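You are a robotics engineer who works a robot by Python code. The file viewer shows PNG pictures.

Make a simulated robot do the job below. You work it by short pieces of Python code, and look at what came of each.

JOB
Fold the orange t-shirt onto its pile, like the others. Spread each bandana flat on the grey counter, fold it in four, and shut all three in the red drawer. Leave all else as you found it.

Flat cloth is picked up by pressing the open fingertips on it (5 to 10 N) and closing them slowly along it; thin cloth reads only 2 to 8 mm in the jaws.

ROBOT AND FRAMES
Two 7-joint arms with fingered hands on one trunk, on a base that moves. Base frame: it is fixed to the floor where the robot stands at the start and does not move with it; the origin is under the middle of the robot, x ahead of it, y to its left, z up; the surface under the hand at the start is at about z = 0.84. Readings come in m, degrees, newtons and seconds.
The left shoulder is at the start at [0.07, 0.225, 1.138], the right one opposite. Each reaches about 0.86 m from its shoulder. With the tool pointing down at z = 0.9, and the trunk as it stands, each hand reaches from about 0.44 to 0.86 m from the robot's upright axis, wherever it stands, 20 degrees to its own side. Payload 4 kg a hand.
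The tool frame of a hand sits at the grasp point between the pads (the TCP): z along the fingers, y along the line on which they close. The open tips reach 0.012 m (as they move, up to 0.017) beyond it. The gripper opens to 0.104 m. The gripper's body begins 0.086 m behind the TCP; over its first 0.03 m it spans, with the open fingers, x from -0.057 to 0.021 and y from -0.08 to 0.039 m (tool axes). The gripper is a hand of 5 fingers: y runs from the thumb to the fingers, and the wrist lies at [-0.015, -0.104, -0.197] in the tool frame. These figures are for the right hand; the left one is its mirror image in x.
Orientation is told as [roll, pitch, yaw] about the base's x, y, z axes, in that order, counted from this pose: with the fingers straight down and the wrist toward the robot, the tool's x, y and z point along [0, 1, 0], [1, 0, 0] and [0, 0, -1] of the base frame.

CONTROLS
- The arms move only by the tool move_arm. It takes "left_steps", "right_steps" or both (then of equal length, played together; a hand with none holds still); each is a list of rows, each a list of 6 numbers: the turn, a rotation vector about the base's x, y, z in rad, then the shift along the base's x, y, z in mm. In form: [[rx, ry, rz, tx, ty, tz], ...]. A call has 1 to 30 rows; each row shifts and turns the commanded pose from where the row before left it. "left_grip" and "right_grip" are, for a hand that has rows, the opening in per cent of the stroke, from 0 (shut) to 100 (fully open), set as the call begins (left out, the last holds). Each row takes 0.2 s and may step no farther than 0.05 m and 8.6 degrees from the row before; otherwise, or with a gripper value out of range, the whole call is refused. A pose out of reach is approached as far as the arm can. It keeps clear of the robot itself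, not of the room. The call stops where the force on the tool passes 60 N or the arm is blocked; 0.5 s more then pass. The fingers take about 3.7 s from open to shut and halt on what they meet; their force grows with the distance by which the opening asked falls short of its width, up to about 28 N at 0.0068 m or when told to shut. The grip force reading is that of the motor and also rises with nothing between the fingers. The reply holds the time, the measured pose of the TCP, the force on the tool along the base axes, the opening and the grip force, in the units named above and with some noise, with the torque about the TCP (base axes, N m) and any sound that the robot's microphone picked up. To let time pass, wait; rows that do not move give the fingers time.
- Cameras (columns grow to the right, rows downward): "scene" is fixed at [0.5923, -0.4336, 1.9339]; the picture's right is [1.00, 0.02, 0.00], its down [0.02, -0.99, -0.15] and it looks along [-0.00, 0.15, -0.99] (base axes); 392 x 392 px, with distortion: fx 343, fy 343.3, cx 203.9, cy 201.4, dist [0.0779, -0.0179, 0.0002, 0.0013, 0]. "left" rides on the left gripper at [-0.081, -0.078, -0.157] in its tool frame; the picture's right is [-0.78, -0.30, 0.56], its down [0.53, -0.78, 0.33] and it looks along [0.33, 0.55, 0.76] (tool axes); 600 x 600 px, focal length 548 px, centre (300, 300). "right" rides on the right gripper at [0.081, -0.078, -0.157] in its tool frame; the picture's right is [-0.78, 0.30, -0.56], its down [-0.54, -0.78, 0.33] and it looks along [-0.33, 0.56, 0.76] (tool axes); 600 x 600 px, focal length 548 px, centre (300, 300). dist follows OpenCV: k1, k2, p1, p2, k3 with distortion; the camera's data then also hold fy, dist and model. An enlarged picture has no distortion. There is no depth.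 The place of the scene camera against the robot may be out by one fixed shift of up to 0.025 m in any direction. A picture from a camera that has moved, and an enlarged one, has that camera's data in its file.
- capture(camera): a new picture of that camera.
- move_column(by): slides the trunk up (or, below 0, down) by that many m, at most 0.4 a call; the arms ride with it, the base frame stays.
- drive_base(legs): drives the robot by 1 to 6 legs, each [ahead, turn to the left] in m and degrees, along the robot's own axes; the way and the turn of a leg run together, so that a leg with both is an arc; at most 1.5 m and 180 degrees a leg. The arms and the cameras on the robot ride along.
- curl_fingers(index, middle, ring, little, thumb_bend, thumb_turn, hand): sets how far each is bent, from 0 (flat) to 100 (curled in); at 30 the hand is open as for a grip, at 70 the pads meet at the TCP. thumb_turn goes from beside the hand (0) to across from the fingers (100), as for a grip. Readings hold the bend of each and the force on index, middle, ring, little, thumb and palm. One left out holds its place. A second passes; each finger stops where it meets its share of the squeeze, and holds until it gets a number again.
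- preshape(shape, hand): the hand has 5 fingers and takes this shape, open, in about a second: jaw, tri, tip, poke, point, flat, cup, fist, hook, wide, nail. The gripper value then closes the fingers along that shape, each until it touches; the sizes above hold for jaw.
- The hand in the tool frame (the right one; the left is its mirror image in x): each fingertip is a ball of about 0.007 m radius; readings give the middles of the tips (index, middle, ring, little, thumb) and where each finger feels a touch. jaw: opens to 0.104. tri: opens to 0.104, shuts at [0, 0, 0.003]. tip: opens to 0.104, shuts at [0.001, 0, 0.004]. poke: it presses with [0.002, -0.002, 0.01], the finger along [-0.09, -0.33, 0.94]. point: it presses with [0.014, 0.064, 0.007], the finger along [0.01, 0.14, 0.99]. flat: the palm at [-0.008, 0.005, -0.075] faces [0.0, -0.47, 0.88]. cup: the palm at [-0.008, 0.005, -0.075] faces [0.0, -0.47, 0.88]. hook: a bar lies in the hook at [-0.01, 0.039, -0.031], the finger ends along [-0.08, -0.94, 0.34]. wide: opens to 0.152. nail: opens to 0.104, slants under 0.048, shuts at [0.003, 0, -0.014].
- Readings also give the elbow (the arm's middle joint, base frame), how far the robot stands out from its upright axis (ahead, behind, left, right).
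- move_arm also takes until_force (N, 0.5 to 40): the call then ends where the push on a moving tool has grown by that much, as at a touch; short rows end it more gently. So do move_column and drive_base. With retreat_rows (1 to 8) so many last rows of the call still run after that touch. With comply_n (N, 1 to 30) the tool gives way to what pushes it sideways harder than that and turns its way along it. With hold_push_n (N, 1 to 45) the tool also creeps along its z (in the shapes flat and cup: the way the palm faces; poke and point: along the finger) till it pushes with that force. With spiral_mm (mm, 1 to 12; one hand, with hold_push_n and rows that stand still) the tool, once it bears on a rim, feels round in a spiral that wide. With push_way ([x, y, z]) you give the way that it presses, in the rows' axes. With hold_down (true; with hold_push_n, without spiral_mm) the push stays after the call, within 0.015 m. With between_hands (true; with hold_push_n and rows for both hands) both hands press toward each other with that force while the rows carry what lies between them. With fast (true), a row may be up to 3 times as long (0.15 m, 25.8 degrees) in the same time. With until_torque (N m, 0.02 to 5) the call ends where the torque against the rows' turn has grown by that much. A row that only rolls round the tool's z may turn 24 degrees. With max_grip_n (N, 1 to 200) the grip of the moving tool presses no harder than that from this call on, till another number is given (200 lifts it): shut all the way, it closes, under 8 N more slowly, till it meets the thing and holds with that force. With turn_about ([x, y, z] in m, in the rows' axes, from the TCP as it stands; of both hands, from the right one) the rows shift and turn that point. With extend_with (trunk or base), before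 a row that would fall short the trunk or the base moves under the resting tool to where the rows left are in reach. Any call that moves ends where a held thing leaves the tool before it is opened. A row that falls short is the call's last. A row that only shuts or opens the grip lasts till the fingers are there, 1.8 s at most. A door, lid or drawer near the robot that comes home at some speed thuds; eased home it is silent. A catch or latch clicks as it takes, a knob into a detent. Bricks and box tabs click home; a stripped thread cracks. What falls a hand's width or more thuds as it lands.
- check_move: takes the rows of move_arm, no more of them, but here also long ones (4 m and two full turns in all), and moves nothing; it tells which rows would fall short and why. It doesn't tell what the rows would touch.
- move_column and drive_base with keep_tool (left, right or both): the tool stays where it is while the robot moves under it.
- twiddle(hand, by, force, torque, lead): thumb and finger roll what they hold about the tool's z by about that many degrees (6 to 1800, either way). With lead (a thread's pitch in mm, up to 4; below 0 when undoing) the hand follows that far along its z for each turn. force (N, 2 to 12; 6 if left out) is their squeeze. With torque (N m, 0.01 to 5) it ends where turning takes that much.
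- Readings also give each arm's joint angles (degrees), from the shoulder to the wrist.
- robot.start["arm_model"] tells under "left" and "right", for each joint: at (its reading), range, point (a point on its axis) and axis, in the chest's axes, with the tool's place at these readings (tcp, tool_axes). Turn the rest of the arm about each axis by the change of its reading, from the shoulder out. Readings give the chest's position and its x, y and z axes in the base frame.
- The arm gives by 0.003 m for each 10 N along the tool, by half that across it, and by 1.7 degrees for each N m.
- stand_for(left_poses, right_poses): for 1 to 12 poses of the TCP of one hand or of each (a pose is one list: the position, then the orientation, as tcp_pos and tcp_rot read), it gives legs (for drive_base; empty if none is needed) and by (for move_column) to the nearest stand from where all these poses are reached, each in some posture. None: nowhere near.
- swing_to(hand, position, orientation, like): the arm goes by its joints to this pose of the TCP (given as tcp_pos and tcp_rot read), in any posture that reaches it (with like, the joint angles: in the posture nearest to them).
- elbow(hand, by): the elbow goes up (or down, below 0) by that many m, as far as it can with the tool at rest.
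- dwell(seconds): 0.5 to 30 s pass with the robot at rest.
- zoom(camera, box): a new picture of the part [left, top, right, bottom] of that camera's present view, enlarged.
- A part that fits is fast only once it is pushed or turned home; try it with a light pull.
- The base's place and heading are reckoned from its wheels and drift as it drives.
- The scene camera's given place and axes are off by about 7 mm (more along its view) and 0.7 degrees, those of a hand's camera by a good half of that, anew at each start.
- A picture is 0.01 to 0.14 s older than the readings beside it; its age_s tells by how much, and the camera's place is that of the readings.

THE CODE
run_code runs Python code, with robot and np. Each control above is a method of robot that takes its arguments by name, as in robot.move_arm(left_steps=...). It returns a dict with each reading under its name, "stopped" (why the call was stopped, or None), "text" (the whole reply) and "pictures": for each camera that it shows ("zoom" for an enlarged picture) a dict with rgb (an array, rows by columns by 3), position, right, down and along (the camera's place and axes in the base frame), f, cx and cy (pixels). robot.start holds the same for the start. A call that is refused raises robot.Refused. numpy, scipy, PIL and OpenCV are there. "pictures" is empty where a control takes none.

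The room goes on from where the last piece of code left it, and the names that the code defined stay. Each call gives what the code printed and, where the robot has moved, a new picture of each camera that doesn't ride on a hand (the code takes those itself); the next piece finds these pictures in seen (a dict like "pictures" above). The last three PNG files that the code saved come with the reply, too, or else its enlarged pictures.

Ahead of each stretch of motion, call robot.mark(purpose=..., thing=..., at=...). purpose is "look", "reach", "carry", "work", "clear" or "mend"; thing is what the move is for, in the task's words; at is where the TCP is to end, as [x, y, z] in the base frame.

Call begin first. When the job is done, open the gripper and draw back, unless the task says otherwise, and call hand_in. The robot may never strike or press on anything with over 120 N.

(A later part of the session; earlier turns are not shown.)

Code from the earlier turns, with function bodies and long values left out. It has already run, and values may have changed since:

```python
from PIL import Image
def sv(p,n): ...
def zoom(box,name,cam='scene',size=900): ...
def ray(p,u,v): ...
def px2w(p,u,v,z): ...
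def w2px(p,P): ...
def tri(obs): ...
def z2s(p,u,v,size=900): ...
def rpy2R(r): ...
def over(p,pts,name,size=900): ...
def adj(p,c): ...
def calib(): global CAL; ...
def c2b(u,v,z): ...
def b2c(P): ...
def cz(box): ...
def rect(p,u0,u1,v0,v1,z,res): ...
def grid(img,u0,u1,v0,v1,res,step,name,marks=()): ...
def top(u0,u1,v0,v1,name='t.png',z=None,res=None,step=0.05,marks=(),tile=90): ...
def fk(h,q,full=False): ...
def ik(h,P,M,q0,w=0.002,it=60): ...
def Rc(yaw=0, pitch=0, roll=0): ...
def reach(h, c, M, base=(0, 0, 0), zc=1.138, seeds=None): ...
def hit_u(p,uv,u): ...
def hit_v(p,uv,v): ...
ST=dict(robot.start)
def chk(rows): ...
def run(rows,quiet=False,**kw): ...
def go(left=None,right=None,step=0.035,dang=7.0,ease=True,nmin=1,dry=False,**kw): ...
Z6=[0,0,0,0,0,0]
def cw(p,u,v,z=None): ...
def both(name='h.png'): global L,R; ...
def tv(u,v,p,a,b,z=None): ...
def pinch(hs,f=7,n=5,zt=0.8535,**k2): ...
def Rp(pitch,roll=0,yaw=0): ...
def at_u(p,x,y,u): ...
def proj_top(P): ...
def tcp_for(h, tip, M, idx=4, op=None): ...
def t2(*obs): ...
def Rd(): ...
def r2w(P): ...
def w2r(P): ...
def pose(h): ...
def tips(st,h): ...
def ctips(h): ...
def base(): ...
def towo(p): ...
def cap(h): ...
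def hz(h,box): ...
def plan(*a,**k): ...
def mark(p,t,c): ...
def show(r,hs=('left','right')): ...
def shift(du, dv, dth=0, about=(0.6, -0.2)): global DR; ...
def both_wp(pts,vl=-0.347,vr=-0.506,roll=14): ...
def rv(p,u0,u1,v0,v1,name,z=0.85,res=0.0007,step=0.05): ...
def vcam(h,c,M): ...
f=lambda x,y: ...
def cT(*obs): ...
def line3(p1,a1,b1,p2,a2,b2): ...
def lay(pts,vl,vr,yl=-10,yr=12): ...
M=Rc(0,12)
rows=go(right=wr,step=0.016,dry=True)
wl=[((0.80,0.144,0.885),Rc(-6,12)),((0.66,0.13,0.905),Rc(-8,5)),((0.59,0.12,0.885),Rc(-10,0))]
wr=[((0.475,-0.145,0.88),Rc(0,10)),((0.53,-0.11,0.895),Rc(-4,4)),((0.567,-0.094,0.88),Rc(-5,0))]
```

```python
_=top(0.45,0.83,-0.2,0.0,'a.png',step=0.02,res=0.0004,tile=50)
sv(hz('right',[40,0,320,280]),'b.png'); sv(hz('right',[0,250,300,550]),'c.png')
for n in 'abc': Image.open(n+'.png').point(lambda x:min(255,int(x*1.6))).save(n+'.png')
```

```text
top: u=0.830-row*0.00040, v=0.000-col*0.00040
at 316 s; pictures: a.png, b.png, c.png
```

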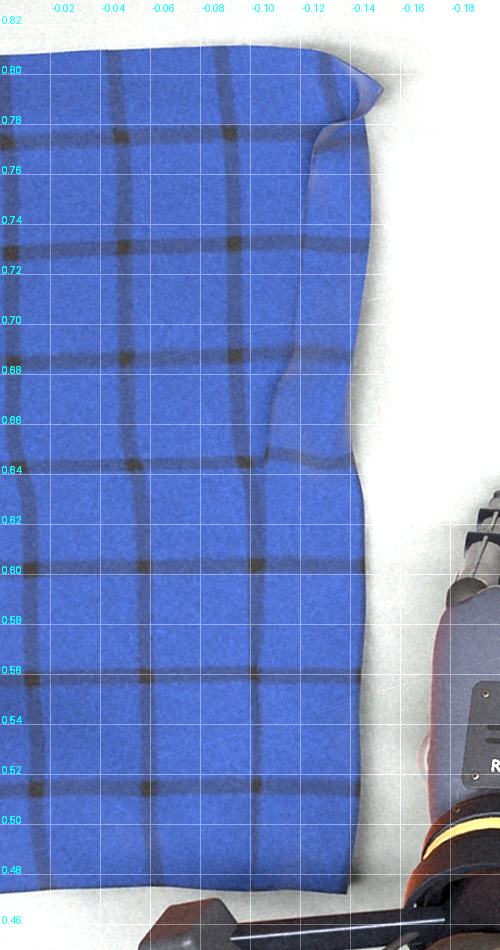

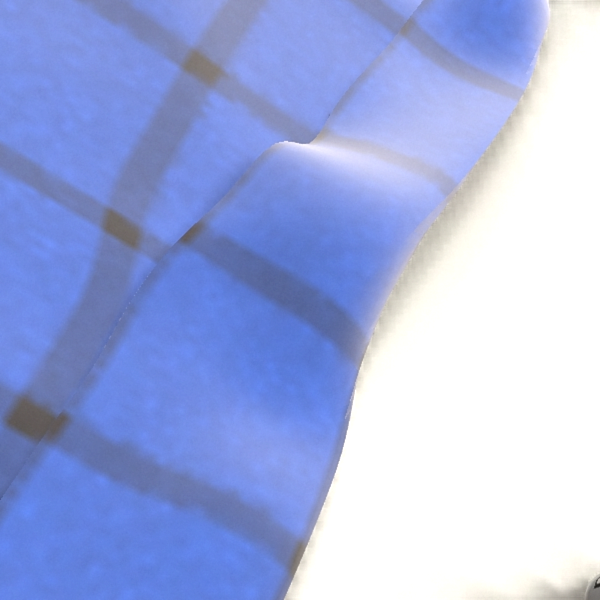

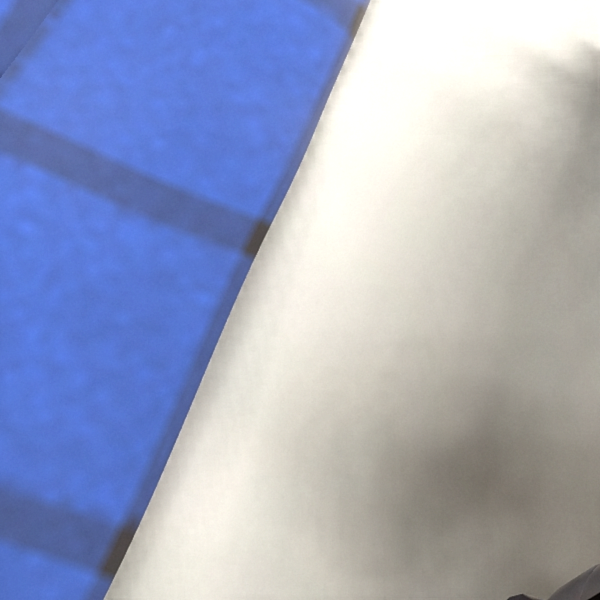

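```python
b=base(); print(b,ST['chest position'])
SEEDL=[ST['left_joint angles'],[55,45,-55,95,84,-61,-20]]; SEEDR=[ST['right_joint angles'],[55,40,-55,95,84,-61,-20]]
for hd in(-15,-25):
  bb=(b[0],b[1],hd); print('heading',hd)
  for c,M in [((0.783,0.143,0.853),Rc(-60)),((0.73,-0.1,1.2),Rc(-60,15)),((0.735,0.21,0.86),Rc(-60)),((0.735,0.06,1.0),Rc(-60,-5)),((0.735,-0.08,0.87),Rc(-60,-15))]:
    print(' L',c,*reach('left',c,M,bb,1.157,SEEDL))
  for c,M in [((0.49,0.13,0.853),Rc(60)),((0.44,-0.1,1.2),Rc(60,15)),((0.44,0.21,0.86),Rc(60)),((0.44,0.06,1.0),Rc(60,20)),((0.44,-0.08,0.87),Rc(60,35))]:
    print(' R',c,*reach('right',c,M,bb,1.157,SEEDR))
```

```text
(-0.0113, -0.0219, -1.7) [-0.0042, -0.0246, 1.1566]
heading -15
 L (0.783, 0.143, 0.853) 0.0003 [ 80.  23. -96.   6. 135. -66. -74.] [0.44 0.21 1.1 ]
 L (0.73, -0.1, 1.2) 0.0003 [112.  23. -96.  46. 123. -58. -25.] [0.42 0.21 1.27]
 L (0.735, 0.21, 0.86) 0.0 [  86.   49. -105.   46.  135.  -54.  -64.] [0.4  0.35 1.13]
 L (0.735, 0.06, 1.0) 0.0 [ 102.   36. -108.   52.  123.  -61.  -36.] [0.42 0.28 1.21]
 L (0.735, -0.08, 0.87) 0.0071 [  86.    5. -104.   19.  116.  -63.  -36.] [0.44 0.1  1.13]
 R (0.49, 0.13, 0.853) 0.0 [ 72. -13. -88.  70.  66. -52.   9.] [ 0.31 -0.25  1.06]
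 R (0.44, -0.1, 1.2) 0.0 [ 96.  28. -59. 103. 100. -70.   5.] [ 0.25 -0.47  1.2 ]
 R (0.44, 0.21, 0.86) 0.0346 [  84.  -21. -104.   69.   73.  -44.   29.] [ 0.32 -0.2   1.12]
 R (0.44, 0.06, 1.0) 0.0 [ 79.  12. -81. 108.  59. -47.  27.] [ 0.3  -0.39  1.1 ]
 R (0.44, -0.08, 0.87) 0.0002 [  72.   39. -102.  110.   37.   -2.   31.] [ 0.19 -0.51  1.07]
heading -25
 L (0.783, 0.143, 0.853) 0.0001 [  85.   52. -107.   42.  138.  -52.  -63.] [0.45 0.29 1.13]
 L (0.73, -0.1, 1.2) 0.0 [ 119.   41. -104.   61.  121.  -55.  -18.] [0.44 0.24 1.28]
 L (0.735, 0.21, 0.86) 0.0 [  94.   67. -118.   58.  140.  -49.  -65.] [0.41 0.36 1.16]
 L (0.735, 0.06, 1.0) 0.0 [ 110.   54. -116.   66.  121.  -58.  -31.] [0.44 0.3  1.22]
 L (0.735, -0.08, 0.87) 0.0001 [  92.   27. -113.   44.  116.  -56.  -24.] [0.48 0.15 1.16]
 R (0.49, 0.13, 0.853) 0.0544 [  82.  -21. -103.   62.   84.  -42.    7.] [ 0.28 -0.26  1.11]
 R (0.44, -0.1, 1.2) 0.0001 [ 96.  15. -60.  93. 101. -69.  -2.] [ 0.22 -0.45  1.2 ]
 R (0.44, 0.21, 0.86) 0.1178 [ 55. -21. -77.  72.  45. -66.  12.] [ 0.24 -0.24  0.99]
 R (0.44, 0.06, 1.0) 0.0 [ 81.   1. -83.  99.  66. -43.  19.] [ 0.26 -0.38  1.11]
 R (0.44, -0.08, 0.87) 0.0 [  80.   24. -111.  101.   46.    5.   28.] [ 0.18 -0.49  1.1 ]
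at 316 s; pictures: none, as the robot has not moved
```

```python
mark('mend','blue bandana',(0.779,0.148,0.853))
wl=[((0.59,0.12,0.88),Rc(-10)),((0.69,0.14,0.90),Rc(-12)),((0.765,0.147,0.885),Rc(-15)),((0.779,0.148,0.863),Rc(-15))]
wr=[((0.562,-0.2,0.88),Rc(-3)),((0.51,-0.07,0.91),Rc(28)),((0.488,0.09,0.89),Rc(62)),((0.486,0.127,0.863),Rc(70))]
go(left=wl[:1],right=wr[:1],step=0.014,ease=False,quiet=True)
rows=go(left=wl[1:],right=wr[1:],step=0.03,dang=6,dry=True); run(rows,left_grip=30,right_grip=30)
both(); print(ctips('left'),ctips('right'))
```

```text
15 rows every row is in reach
left fingertips at the last pose, as now bent (base frame): [[0.85, -0.086, 0.86], [0.859, -0.071, 0.859], [0.868, -0.057, 0.863], [0.872, -0.042, 0.882], [0.75, -0.023, 0.863]]
right fingertips at the last pose, as now bent (base frame): [[0.541, 0.051, 0.86], [0.555, 0.043, 0.859], [0.569, 0.034, 0.863], [0.58, 0.022, 0.882], [0.48, -0.049, 0.861]]
L c [0.7786 0.1479 0.8626] rot [0.1, 0.3, -29.3] F [1.3, 1.6, 1.1] op 0.0305 gf 0.0 elb [0.39 0.27 1.13]
R c [0.4862 0.1267 0.8624] rot [-0.1, 0.3, 55.7] F [3.3, -0.6, -1.0] op 0.0331 gf 0.1 elb [ 0.37 -0.27  1.05]
  t 320.6 chest z 1.1567 []
[[0.7975 0.1364 0.8581]
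 [0.8039 0.1518 0.8585]
 [0.8085 0.1693 0.8617]
 [0.8138 0.1832 0.8751]
 [0.755  0.1538 0.8596]] [[0.4893 0.1503 0.858 ]
 [0.504  0.1447 0.8584]
 [0.52   0.1394 0.8626]
 [0.534  0.137  0.8742]
 [0.4781 0.1049 0.8589]]
at 321 s; pictures: scene, h.png
```

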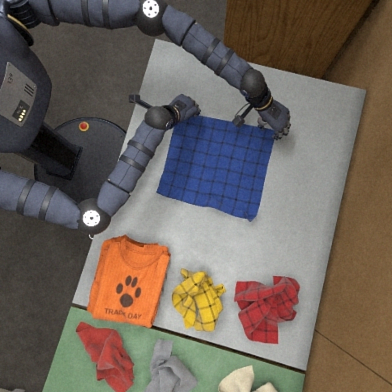

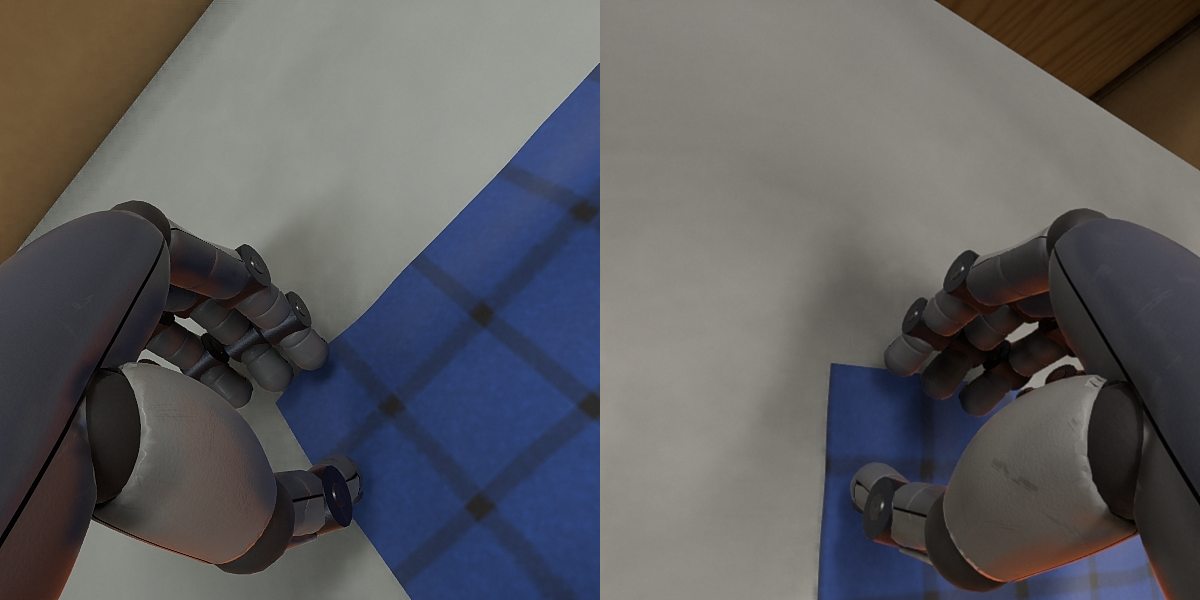

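```python
print(pose('left'),pose('right'),base())
top(0.30,1.08,-0.60,0.42)
both()
```

```text
(array([0.77858319, 0.1479309 , 0.8626    ]), array([[ 0.49546585,  0.86861961, -0.00368338],
       [ 0.86862566, -0.49545188,  0.00411025],
       [ 0.0017453 , -0.00523596, -0.99998477]])) (array([0.4861554, 0.1267451, 0.8624   ]), array([[-0.82214799,  0.56927172, -0.00154581],
       [ 0.56927114,  0.82213277, -0.00529829],
       [-0.0017453 , -0.00523596, -0.99998477]])) (-0.0113, -0.0219, -1.7)
top: u=1.080-row*0.00102, v=0.420-col*0.00102
at 321 s; pictures: t.png, h.png
```

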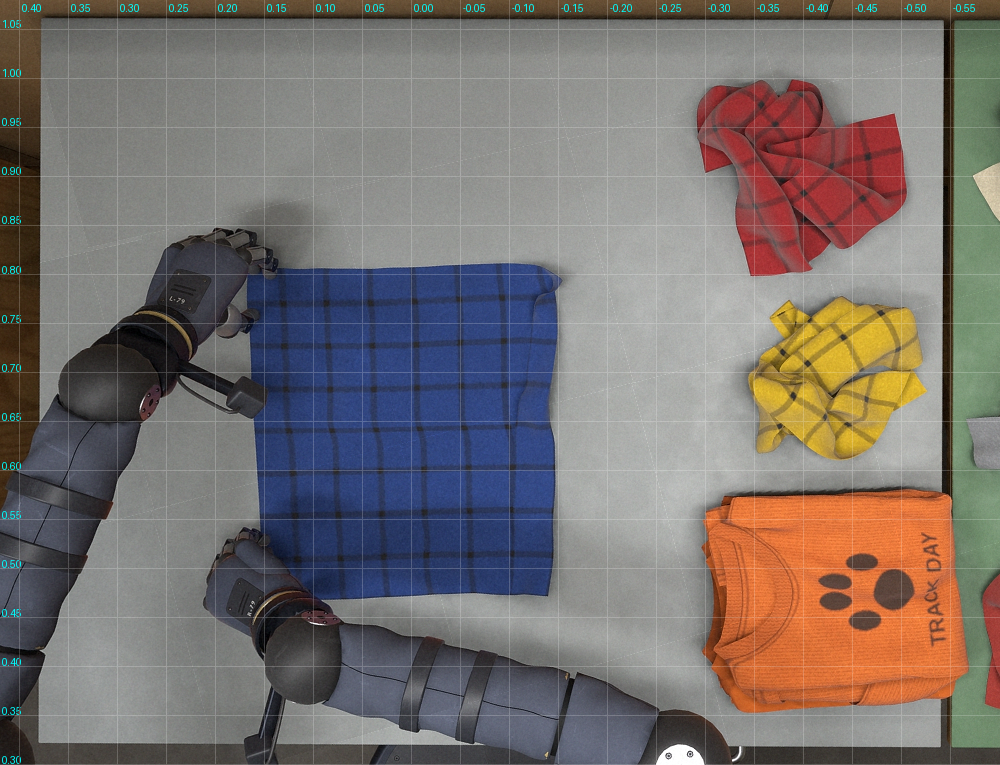

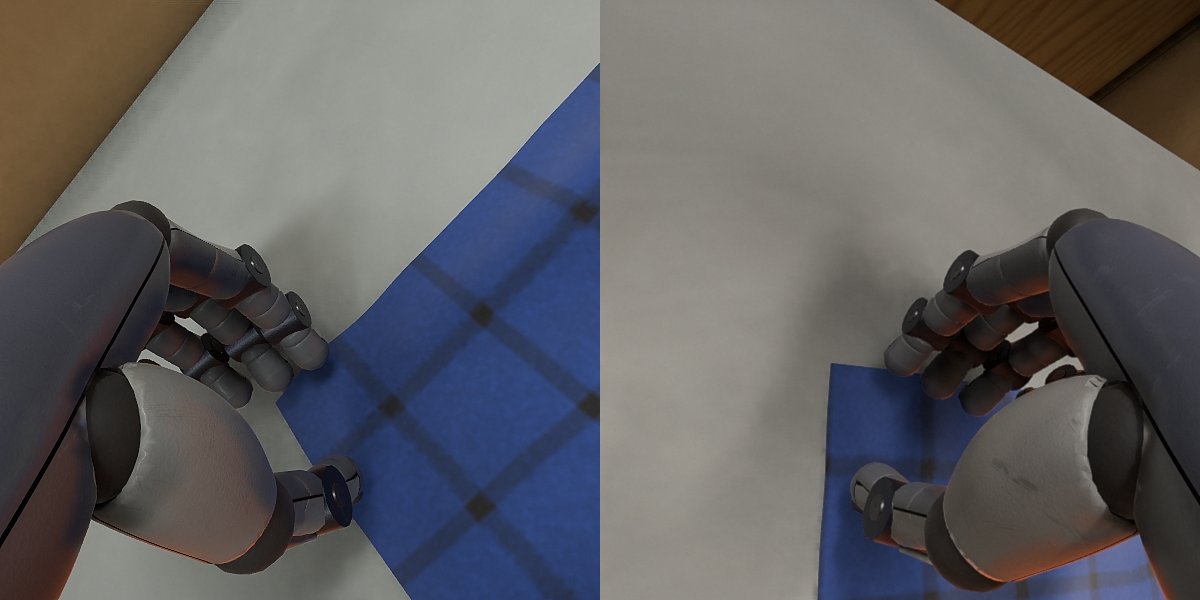

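```python
vb=-0.10
for (yl,pl,yr,pr) in [(-15,20,70,25),(-30,25,70,30),(-45,30,70,35),(-20,30,80,40)]:
    print(yl,pl,yr,pr)
    rows=go(left=[((0.775,0.13,0.93),Rc(-15,5)),((0.755,0.04,1.10),Rc(yl,pl*0.8)),((0.74,vb,1.20),Rc(yl,pl))],
            right=[((0.485,0.115,0.93),Rc(70,5)),((0.468,0.035,1.10),Rc(yr,pr*0.8)),((0.455,vb,1.20),Rc(yr,pr))],dry=True)
```

```text
-15 20 70 25
15 rows every row is in reach
left fingertips at the last pose, as now bent (base frame): [[0.72, -0.299, 1.204], [0.729, -0.285, 1.205], [0.737, -0.27, 1.208], [0.742, -0.255, 1.22], [0.685, -0.273, 1.19]]
right fingertips at the last pose, as now bent (base frame): [[0.434, -0.19, 1.207], [0.448, -0.2, 1.207], [0.461, -0.21, 1.21], [0.472, -0.221, 1.222], [0.416, -0.228, 1.188]]
-30 25 70 30
15 rows every row is in reach
left fingertips at the last pose, as now bent (base frame): [[0.715, -0.303, 1.206], [0.728, -0.291, 1.207], [0.739, -0.279, 1.21], [0.746, -0.265, 1.222], [0.689, -0.269, 1.188]]
right fingertips at the last pose, as now bent (base frame): [[0.434, -0.191, 1.209], [0.448, -0.2, 1.209], [0.46, -0.211, 1.212], [0.471, -0.222, 1.224], [0.416, -0.227, 1.186]]
-45 30 70 35
15 rows every row is in reach
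left fingertips at the last pose, as now bent (base frame): [[0.709, -0.304, 1.208], [0.724, -0.296, 1.209], [0.739, -0.287, 1.212], [0.749, -0.275, 1.223], [0.694, -0.267, 1.186]]
right fingertips at the last pose, as now bent (base frame): [[0.434, -0.191, 1.211], [0.448, -0.201, 1.211], [0.46, -0.212, 1.214], [0.469, -0.224, 1.225], [0.417, -0.226, 1.185]]
-20 30 80 40
15 rows every row is in reach
left fingertips at the last pose, as now bent (base frame): [[0.718, -0.3, 1.208], [0.728, -0.286, 1.209], [0.737, -0.272, 1.212], [0.741, -0.256, 1.223], [0.688, -0.272, 1.186]]
right fingertips at the last pose, as now bent (base frame): [[0.43, -0.191, 1.212], [0.445, -0.198, 1.212], [0.459, -0.207, 1.215], [0.47, -0.218, 1.226], [0.42, -0.226, 1.183]]
at 321 s; pictures: scene
```

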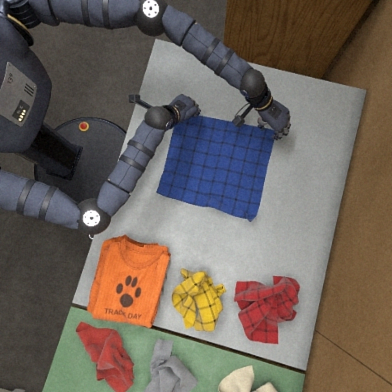

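```python
mark('reach','blue bandana',(0.7786,0.1479,0.853))
pinch(['left','right'],zt=0.8525,max_grip_n=200)
mark('work','blue bandana',(0.74,-0.10,1.2))
go(left=[((0.772,0.135,0.93),Rc(-15,5))],right=[((0.49,0.115,0.93),Rc(70,5))],step=0.02)
both(); top(0.38,0.90,-0.25,0.30)
```

```text
L c [0.7789 0.1476 0.8524] rot [0.1, 0.0, -29.3] F [1.2, 1.3, 6.3] op 0.0307 gf 0.0 elb [0.39 0.26 1.12]
R c [0.4851 0.1286 0.8509] rot [-0.3, -0.4, 55.7] F [0.7, 0.0, 6.9] op 0.0264 gf 3.4 elb [ 0.37 -0.27  1.04]
  t 321.9 chest z 1.1567 []
L c [0.7782 0.1466 0.8527] rot [0.0, 0.1, -29.3] F [-1.8, -0.4, 7.2] op 0.0 gf 27.5 elb [0.39 0.26 1.12]
R c [0.4865 0.1274 0.8522] rot [-0.6, -0.3, 55.6] F [2.2, -1.8, 7.2] op 0.0022 gf 28.3 elb [ 0.37 -0.27  1.05]
  t 324.9 chest z 1.1567 []
L c [0.7733 0.1367 0.9241] rot [0.0, -4.6, -29.3] F [0.8, 0.4, -1.5] op 0.0 gf 27.9 elb [0.38 0.3  1.17]
R c [0.4895 0.1143 0.9252] rot [0.5, -4.2, 55.7] F [0.2, -0.6, -0.3] op 0.0019 gf 28.3 elb [ 0.37 -0.3   1.07]
  t 326.6 chest z 1.158 []
top: u=0.900-row*0.00055, v=0.300-col*0.00055
at 327 s; pictures: scene, h.png, t.png
```

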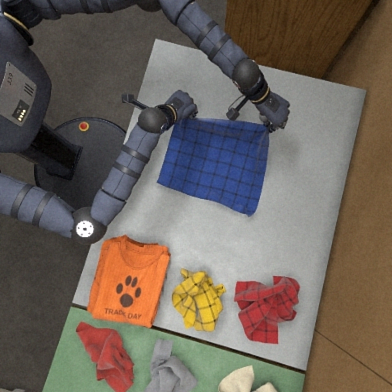

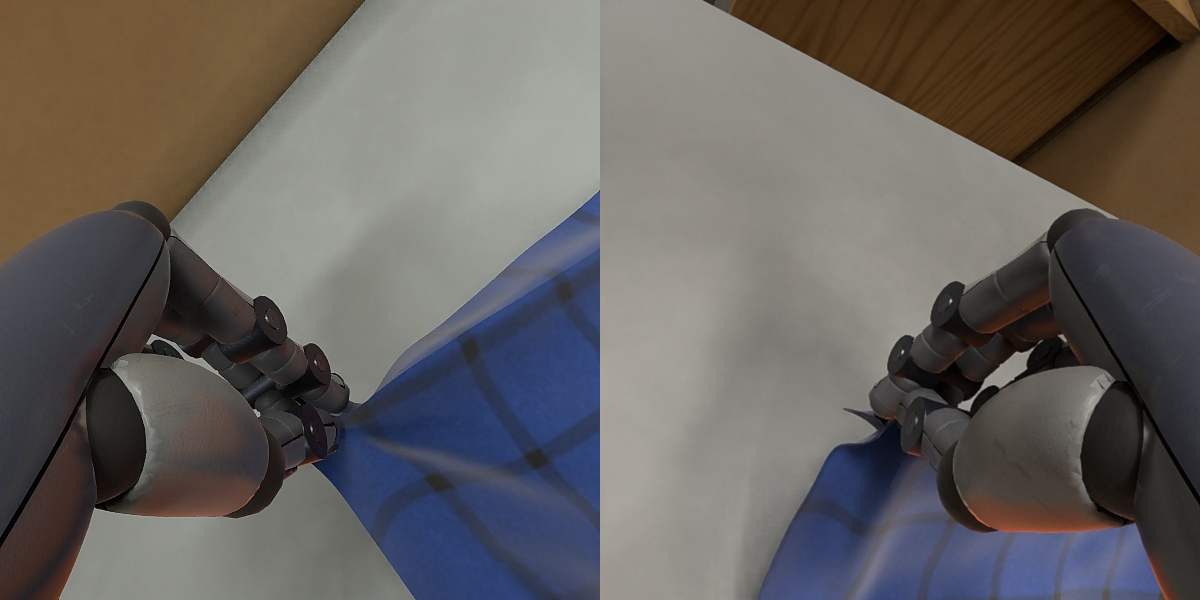

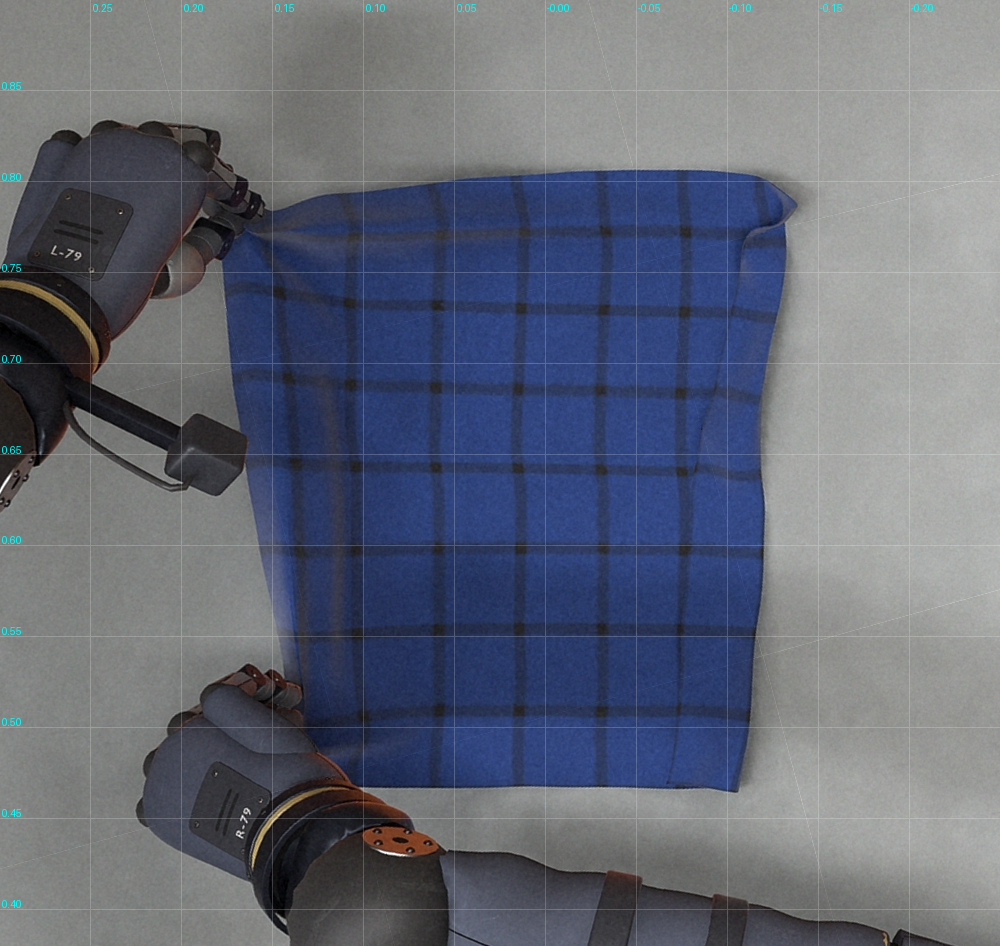

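```python
go(left=[((0.755,0.04,1.10),Rc(-20,18)),((0.735,-0.10,1.205),Rc(-22,22))],
   right=[((0.473,0.035,1.10),Rc(70,20)),((0.453,-0.10,1.205),Rc(72,28))],step=0.03)
robot.dwell(seconds=0.8)
both(); top(0.30,0.95,-0.35,0.30)
```

```text
L c [ 0.7341 -0.1003  1.2056] rot [0.3, -22.4, -36.4] F [1.4, 1.3, -1.0] op 0.0 gf 28.2 elb [0.37 0.2  1.3 ]
R c [ 0.4526 -0.1004  1.2052] rot [0.0, -28.3, 57.7] F [0.7, -1.5, -1.7] op 0.0019 gf 27.9 elb [ 0.29 -0.49  1.13]
  t 330.2 chest z 1.1587 []
top: u=0.950-row*0.00065, v=0.300-col*0.00065
at 333 s; pictures: scene, h.png, t.png
```

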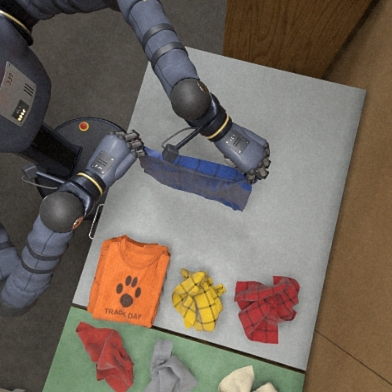

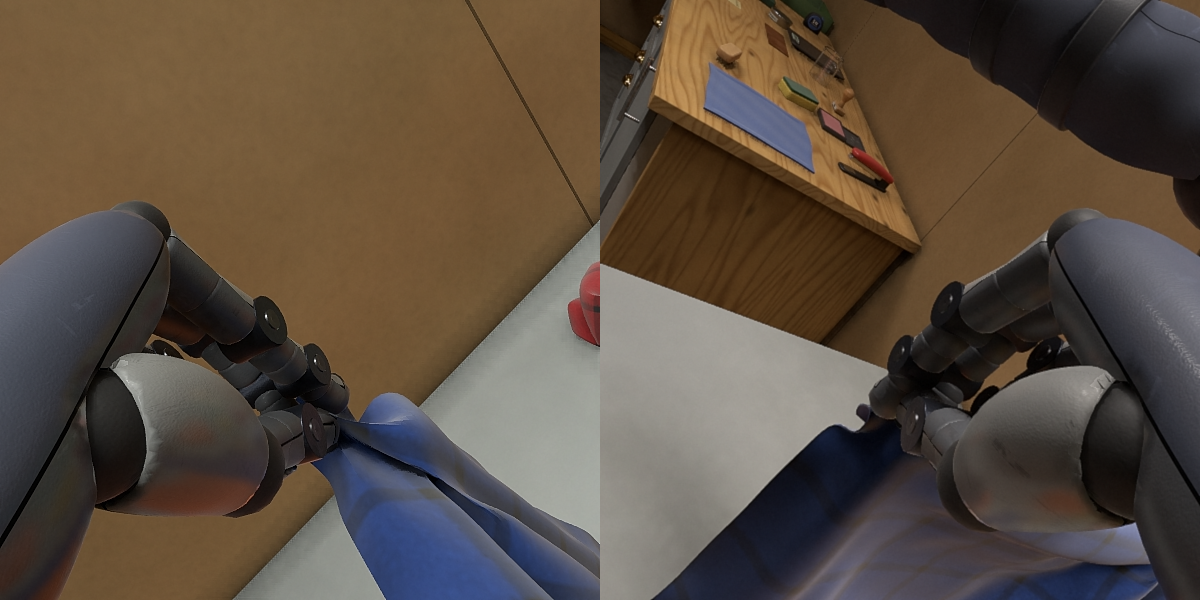

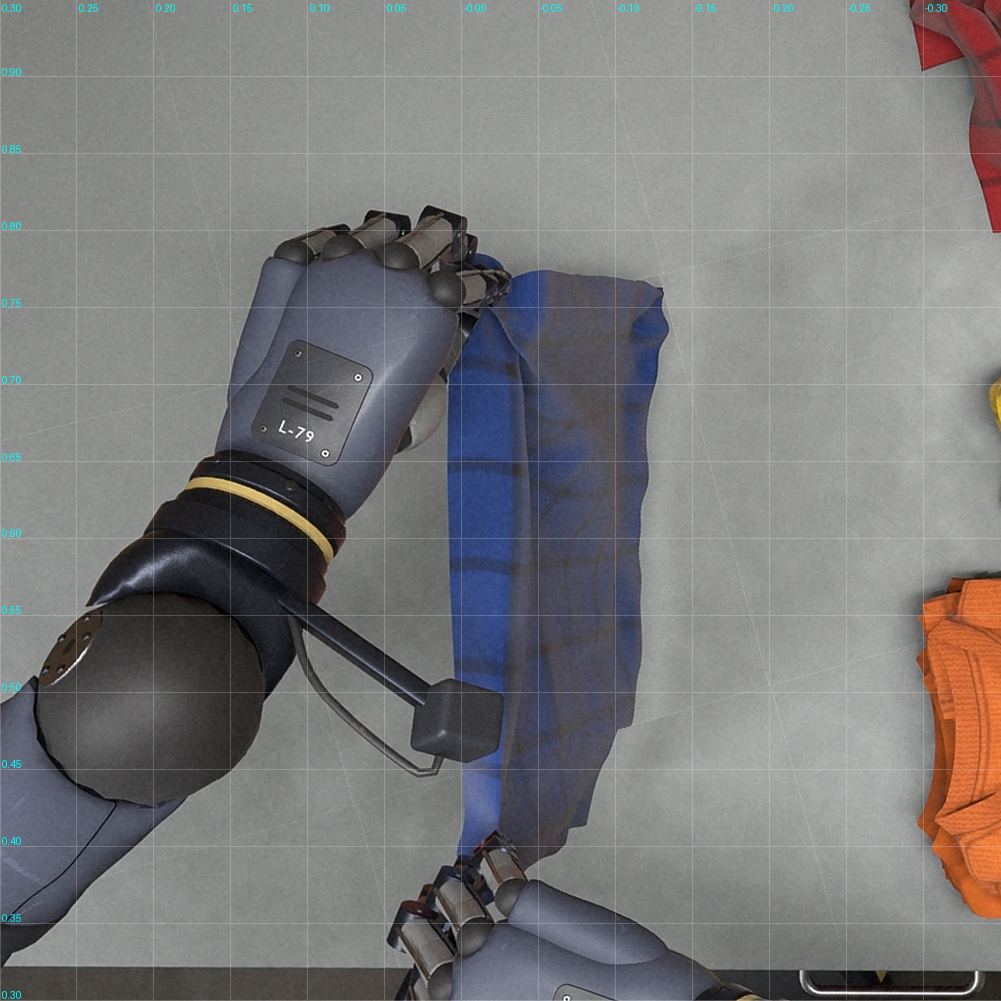

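```python
zoom([135,135,265,225],'z.png',1200)
```

```text
Traceback (most recent call last):
  File "code110", line 1, in <module>
    zoom([135,135,265,225],'z.png',1200)
    ~~~~^^^^^^^^^^^^^^^^^^^^^^^^^^^^^^^^
  File "code2", line 3, in zoom
    p=robot.zoom(camera=cam,box=box)['pictures']['zoom']
      ~~~~~~~~~~^^^^^^^^^^^^^^^^^^^^
Refused: no such camera
at 333 s; pictures: none, as the robot has not moved
```

```python
p=cz([135,135,265,225]); Image.fromarray(p['rgb']).resize((1300,900),Image.LANCZOS).save('z.png')
```

```text
at 334 s; pictures: z.png
```

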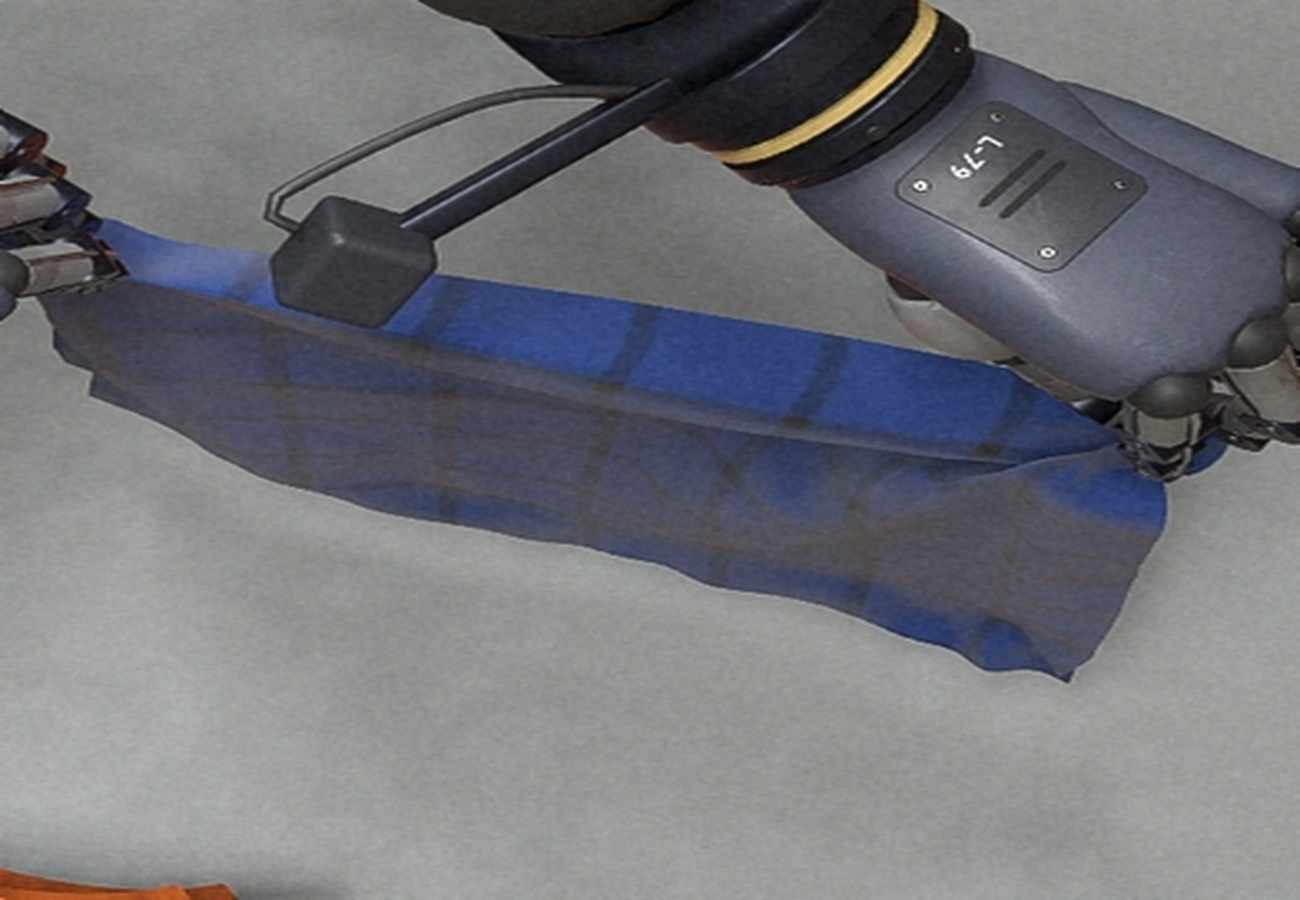

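```python
pts=[(-0.085,1.15,1),(-0.03,1.09,0.85),(0.07,0.995,0.5),(0.165,0.905,0.1),(0.225,0.868,0)]
Lw=[((0.735+0.002*(1-k),v,z),Rc(-15-7*k,22*k)) for v,z,k in pts]
Rw=[((0.453-0.003*(1-k),v-0.004*(1-k),z),Rc(70+2*k,28*k)) for v,z,k in pts]
rows=go(left=Lw,right=Rw,step=0.025,dry=True)
```

```text
22 rows every row is in reach
left fingertips at the last pose, as now bent (base frame): [[0.781, 0.025, 0.864], [0.789, 0.041, 0.864], [0.794, 0.058, 0.867], [0.802, 0.069, 0.88], [0.778, 0.037, 0.865]]
right fingertips at the last pose, as now bent (base frame): [[0.5, 0.109, 0.865], [0.517, 0.102, 0.864], [0.526, 0.088, 0.868], [0.54, 0.08, 0.88], [0.506, 0.103, 0.871]]
at 334 s; pictures: scene
```

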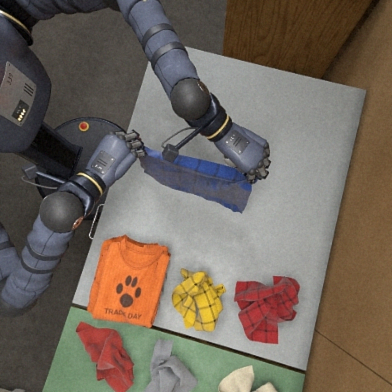

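```python
mark('work','blue bandana',(0.737,0.225,0.868))
run(rows)
both(); top(0.33,0.88,-0.20,0.35)
```

```text
L c [0.7372 0.2257 0.8675] rot [-0.3, -0.2, -28.9] F [-0.1, 0.3, 0.2] op 0.0 gf 27.4 elb [0.36 0.36 1.15]
R c [0.4508 0.2216 0.8674] rot [-0.2, -0.2, 55.6] F [-0.7, -0.6, -0.4] op 0.0019 gf 27.8 elb [ 0.36 -0.19  1.06]
  t 338.5 chest z 1.1576 []
top: u=0.880-row*0.00055, v=0.350-col*0.00055
at 339 s; pictures: scene, h.png, t.png
```

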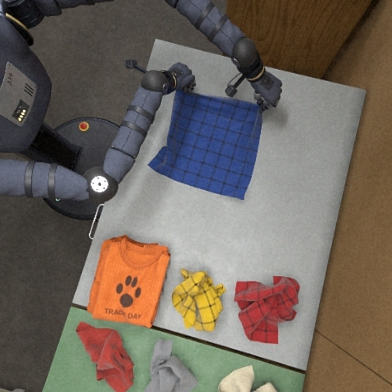

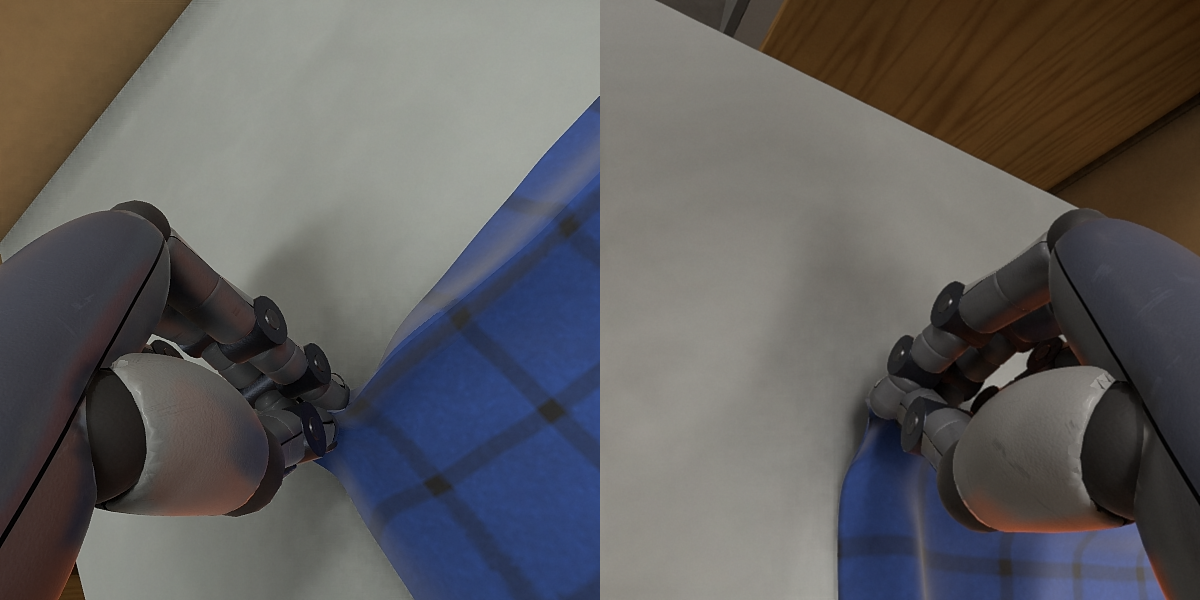

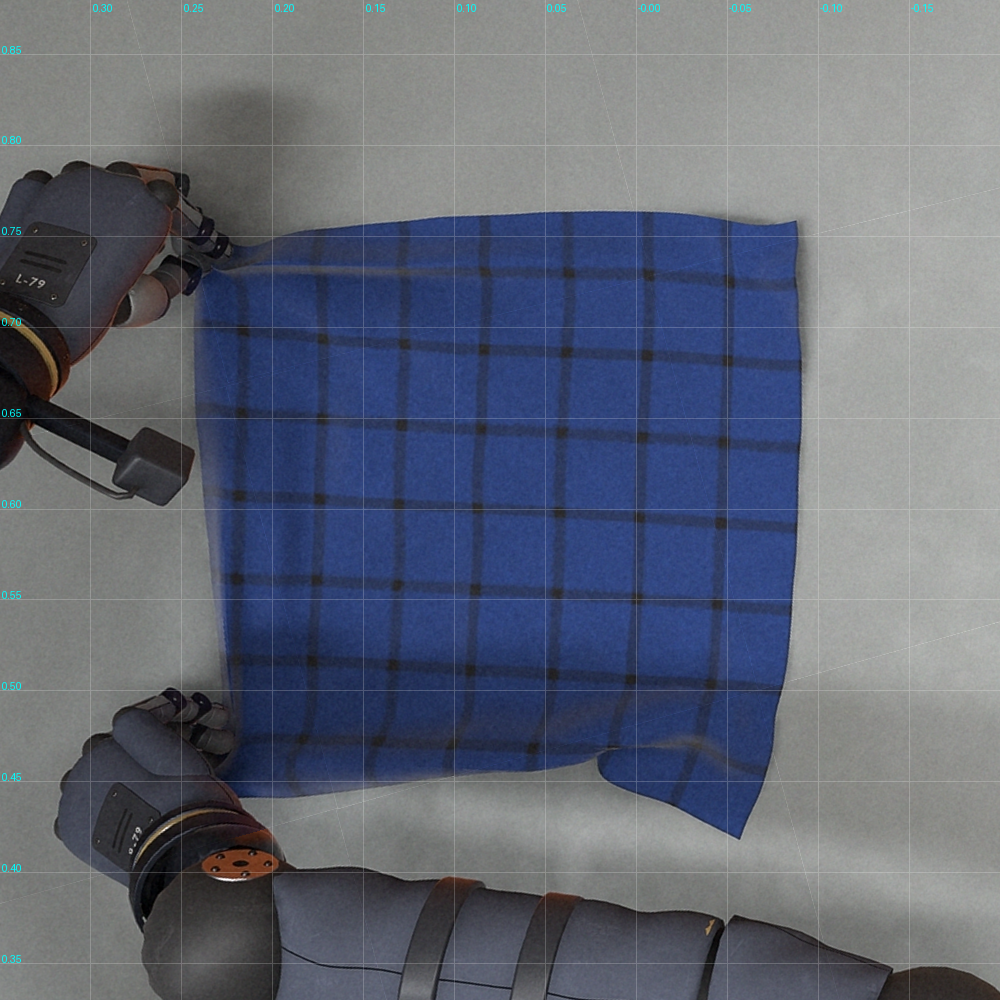

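```python
mark('clear','blue bandana',(0.43,0.225,0.93))
show(robot.move_arm(right_steps=[Z6]*3,right_grip=30),['right'])
go(right=[((0.44,0.225,0.90),Rc(68,0)),((0.415,0.19,0.94),Rc(60,0))],step=0.025)
both(); top(0.33,0.88,-0.20,0.35)
```

```text
R c [0.4507 0.2218 0.8673] rot [-0.1, -0.2, 55.6] F [-0.6, -0.7, -0.2] op 0.0317 gf 0.1 elb [ 0.36 -0.19  1.06]
  t 340.2 chest z 1.1576 []
R c [0.4149 0.1896 0.9408] rot [0.0, 0.1, 45.8] F [-0.7, 0.8, -1.5] op 0.0317 gf 0.1 elb [ 0.38 -0.22  1.11]
  t 341.9 chest z 1.1566 []
top: u=0.880-row*0.00055, v=0.350-col*0.00055
at 342 s; pictures: scene, h.png, t.png
```

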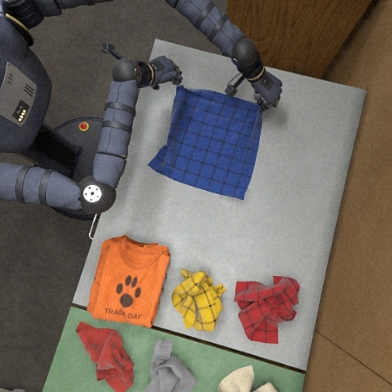

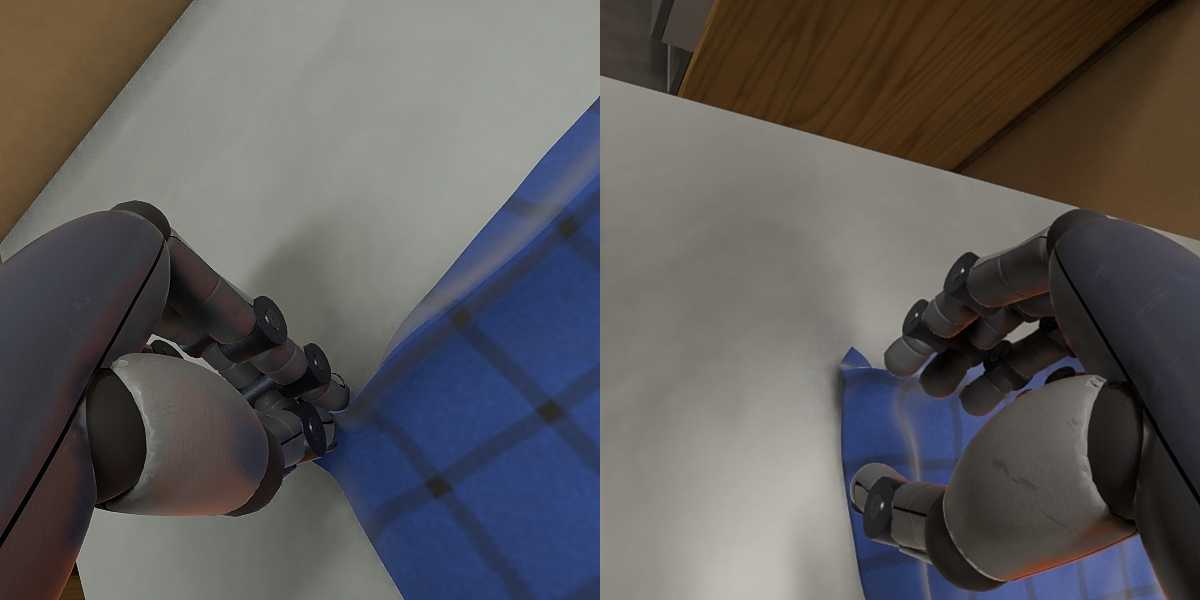

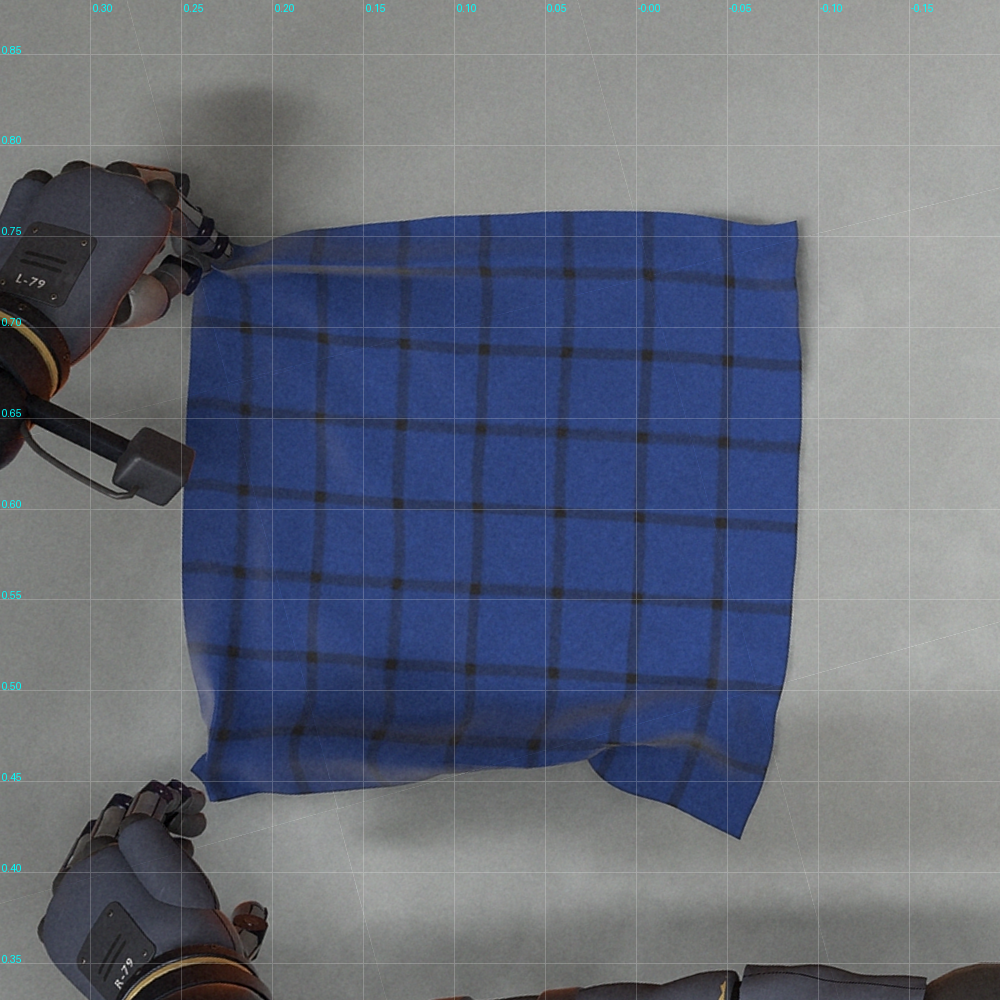

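```python
mark('work','blue bandana',(0.782,0.252,0.866))
go(left=[((0.782,0.252,0.866),Rc(-15,3))],step=0.012)
both(); top(0.33,0.88,-0.20,0.35)
```

```text
L c [0.7819 0.2521 0.866 ] rot [0.0, -2.9, -29.5] F [0.4, -0.4, 0.2] op 0.0 gf 28.3 elb [0.37 0.32 1.12]
  t 343.7 chest z 1.1566 []
top: u=0.880-row*0.00055, v=0.350-col*0.00055
at 346 s; pictures: scene, h.png, t.png
```

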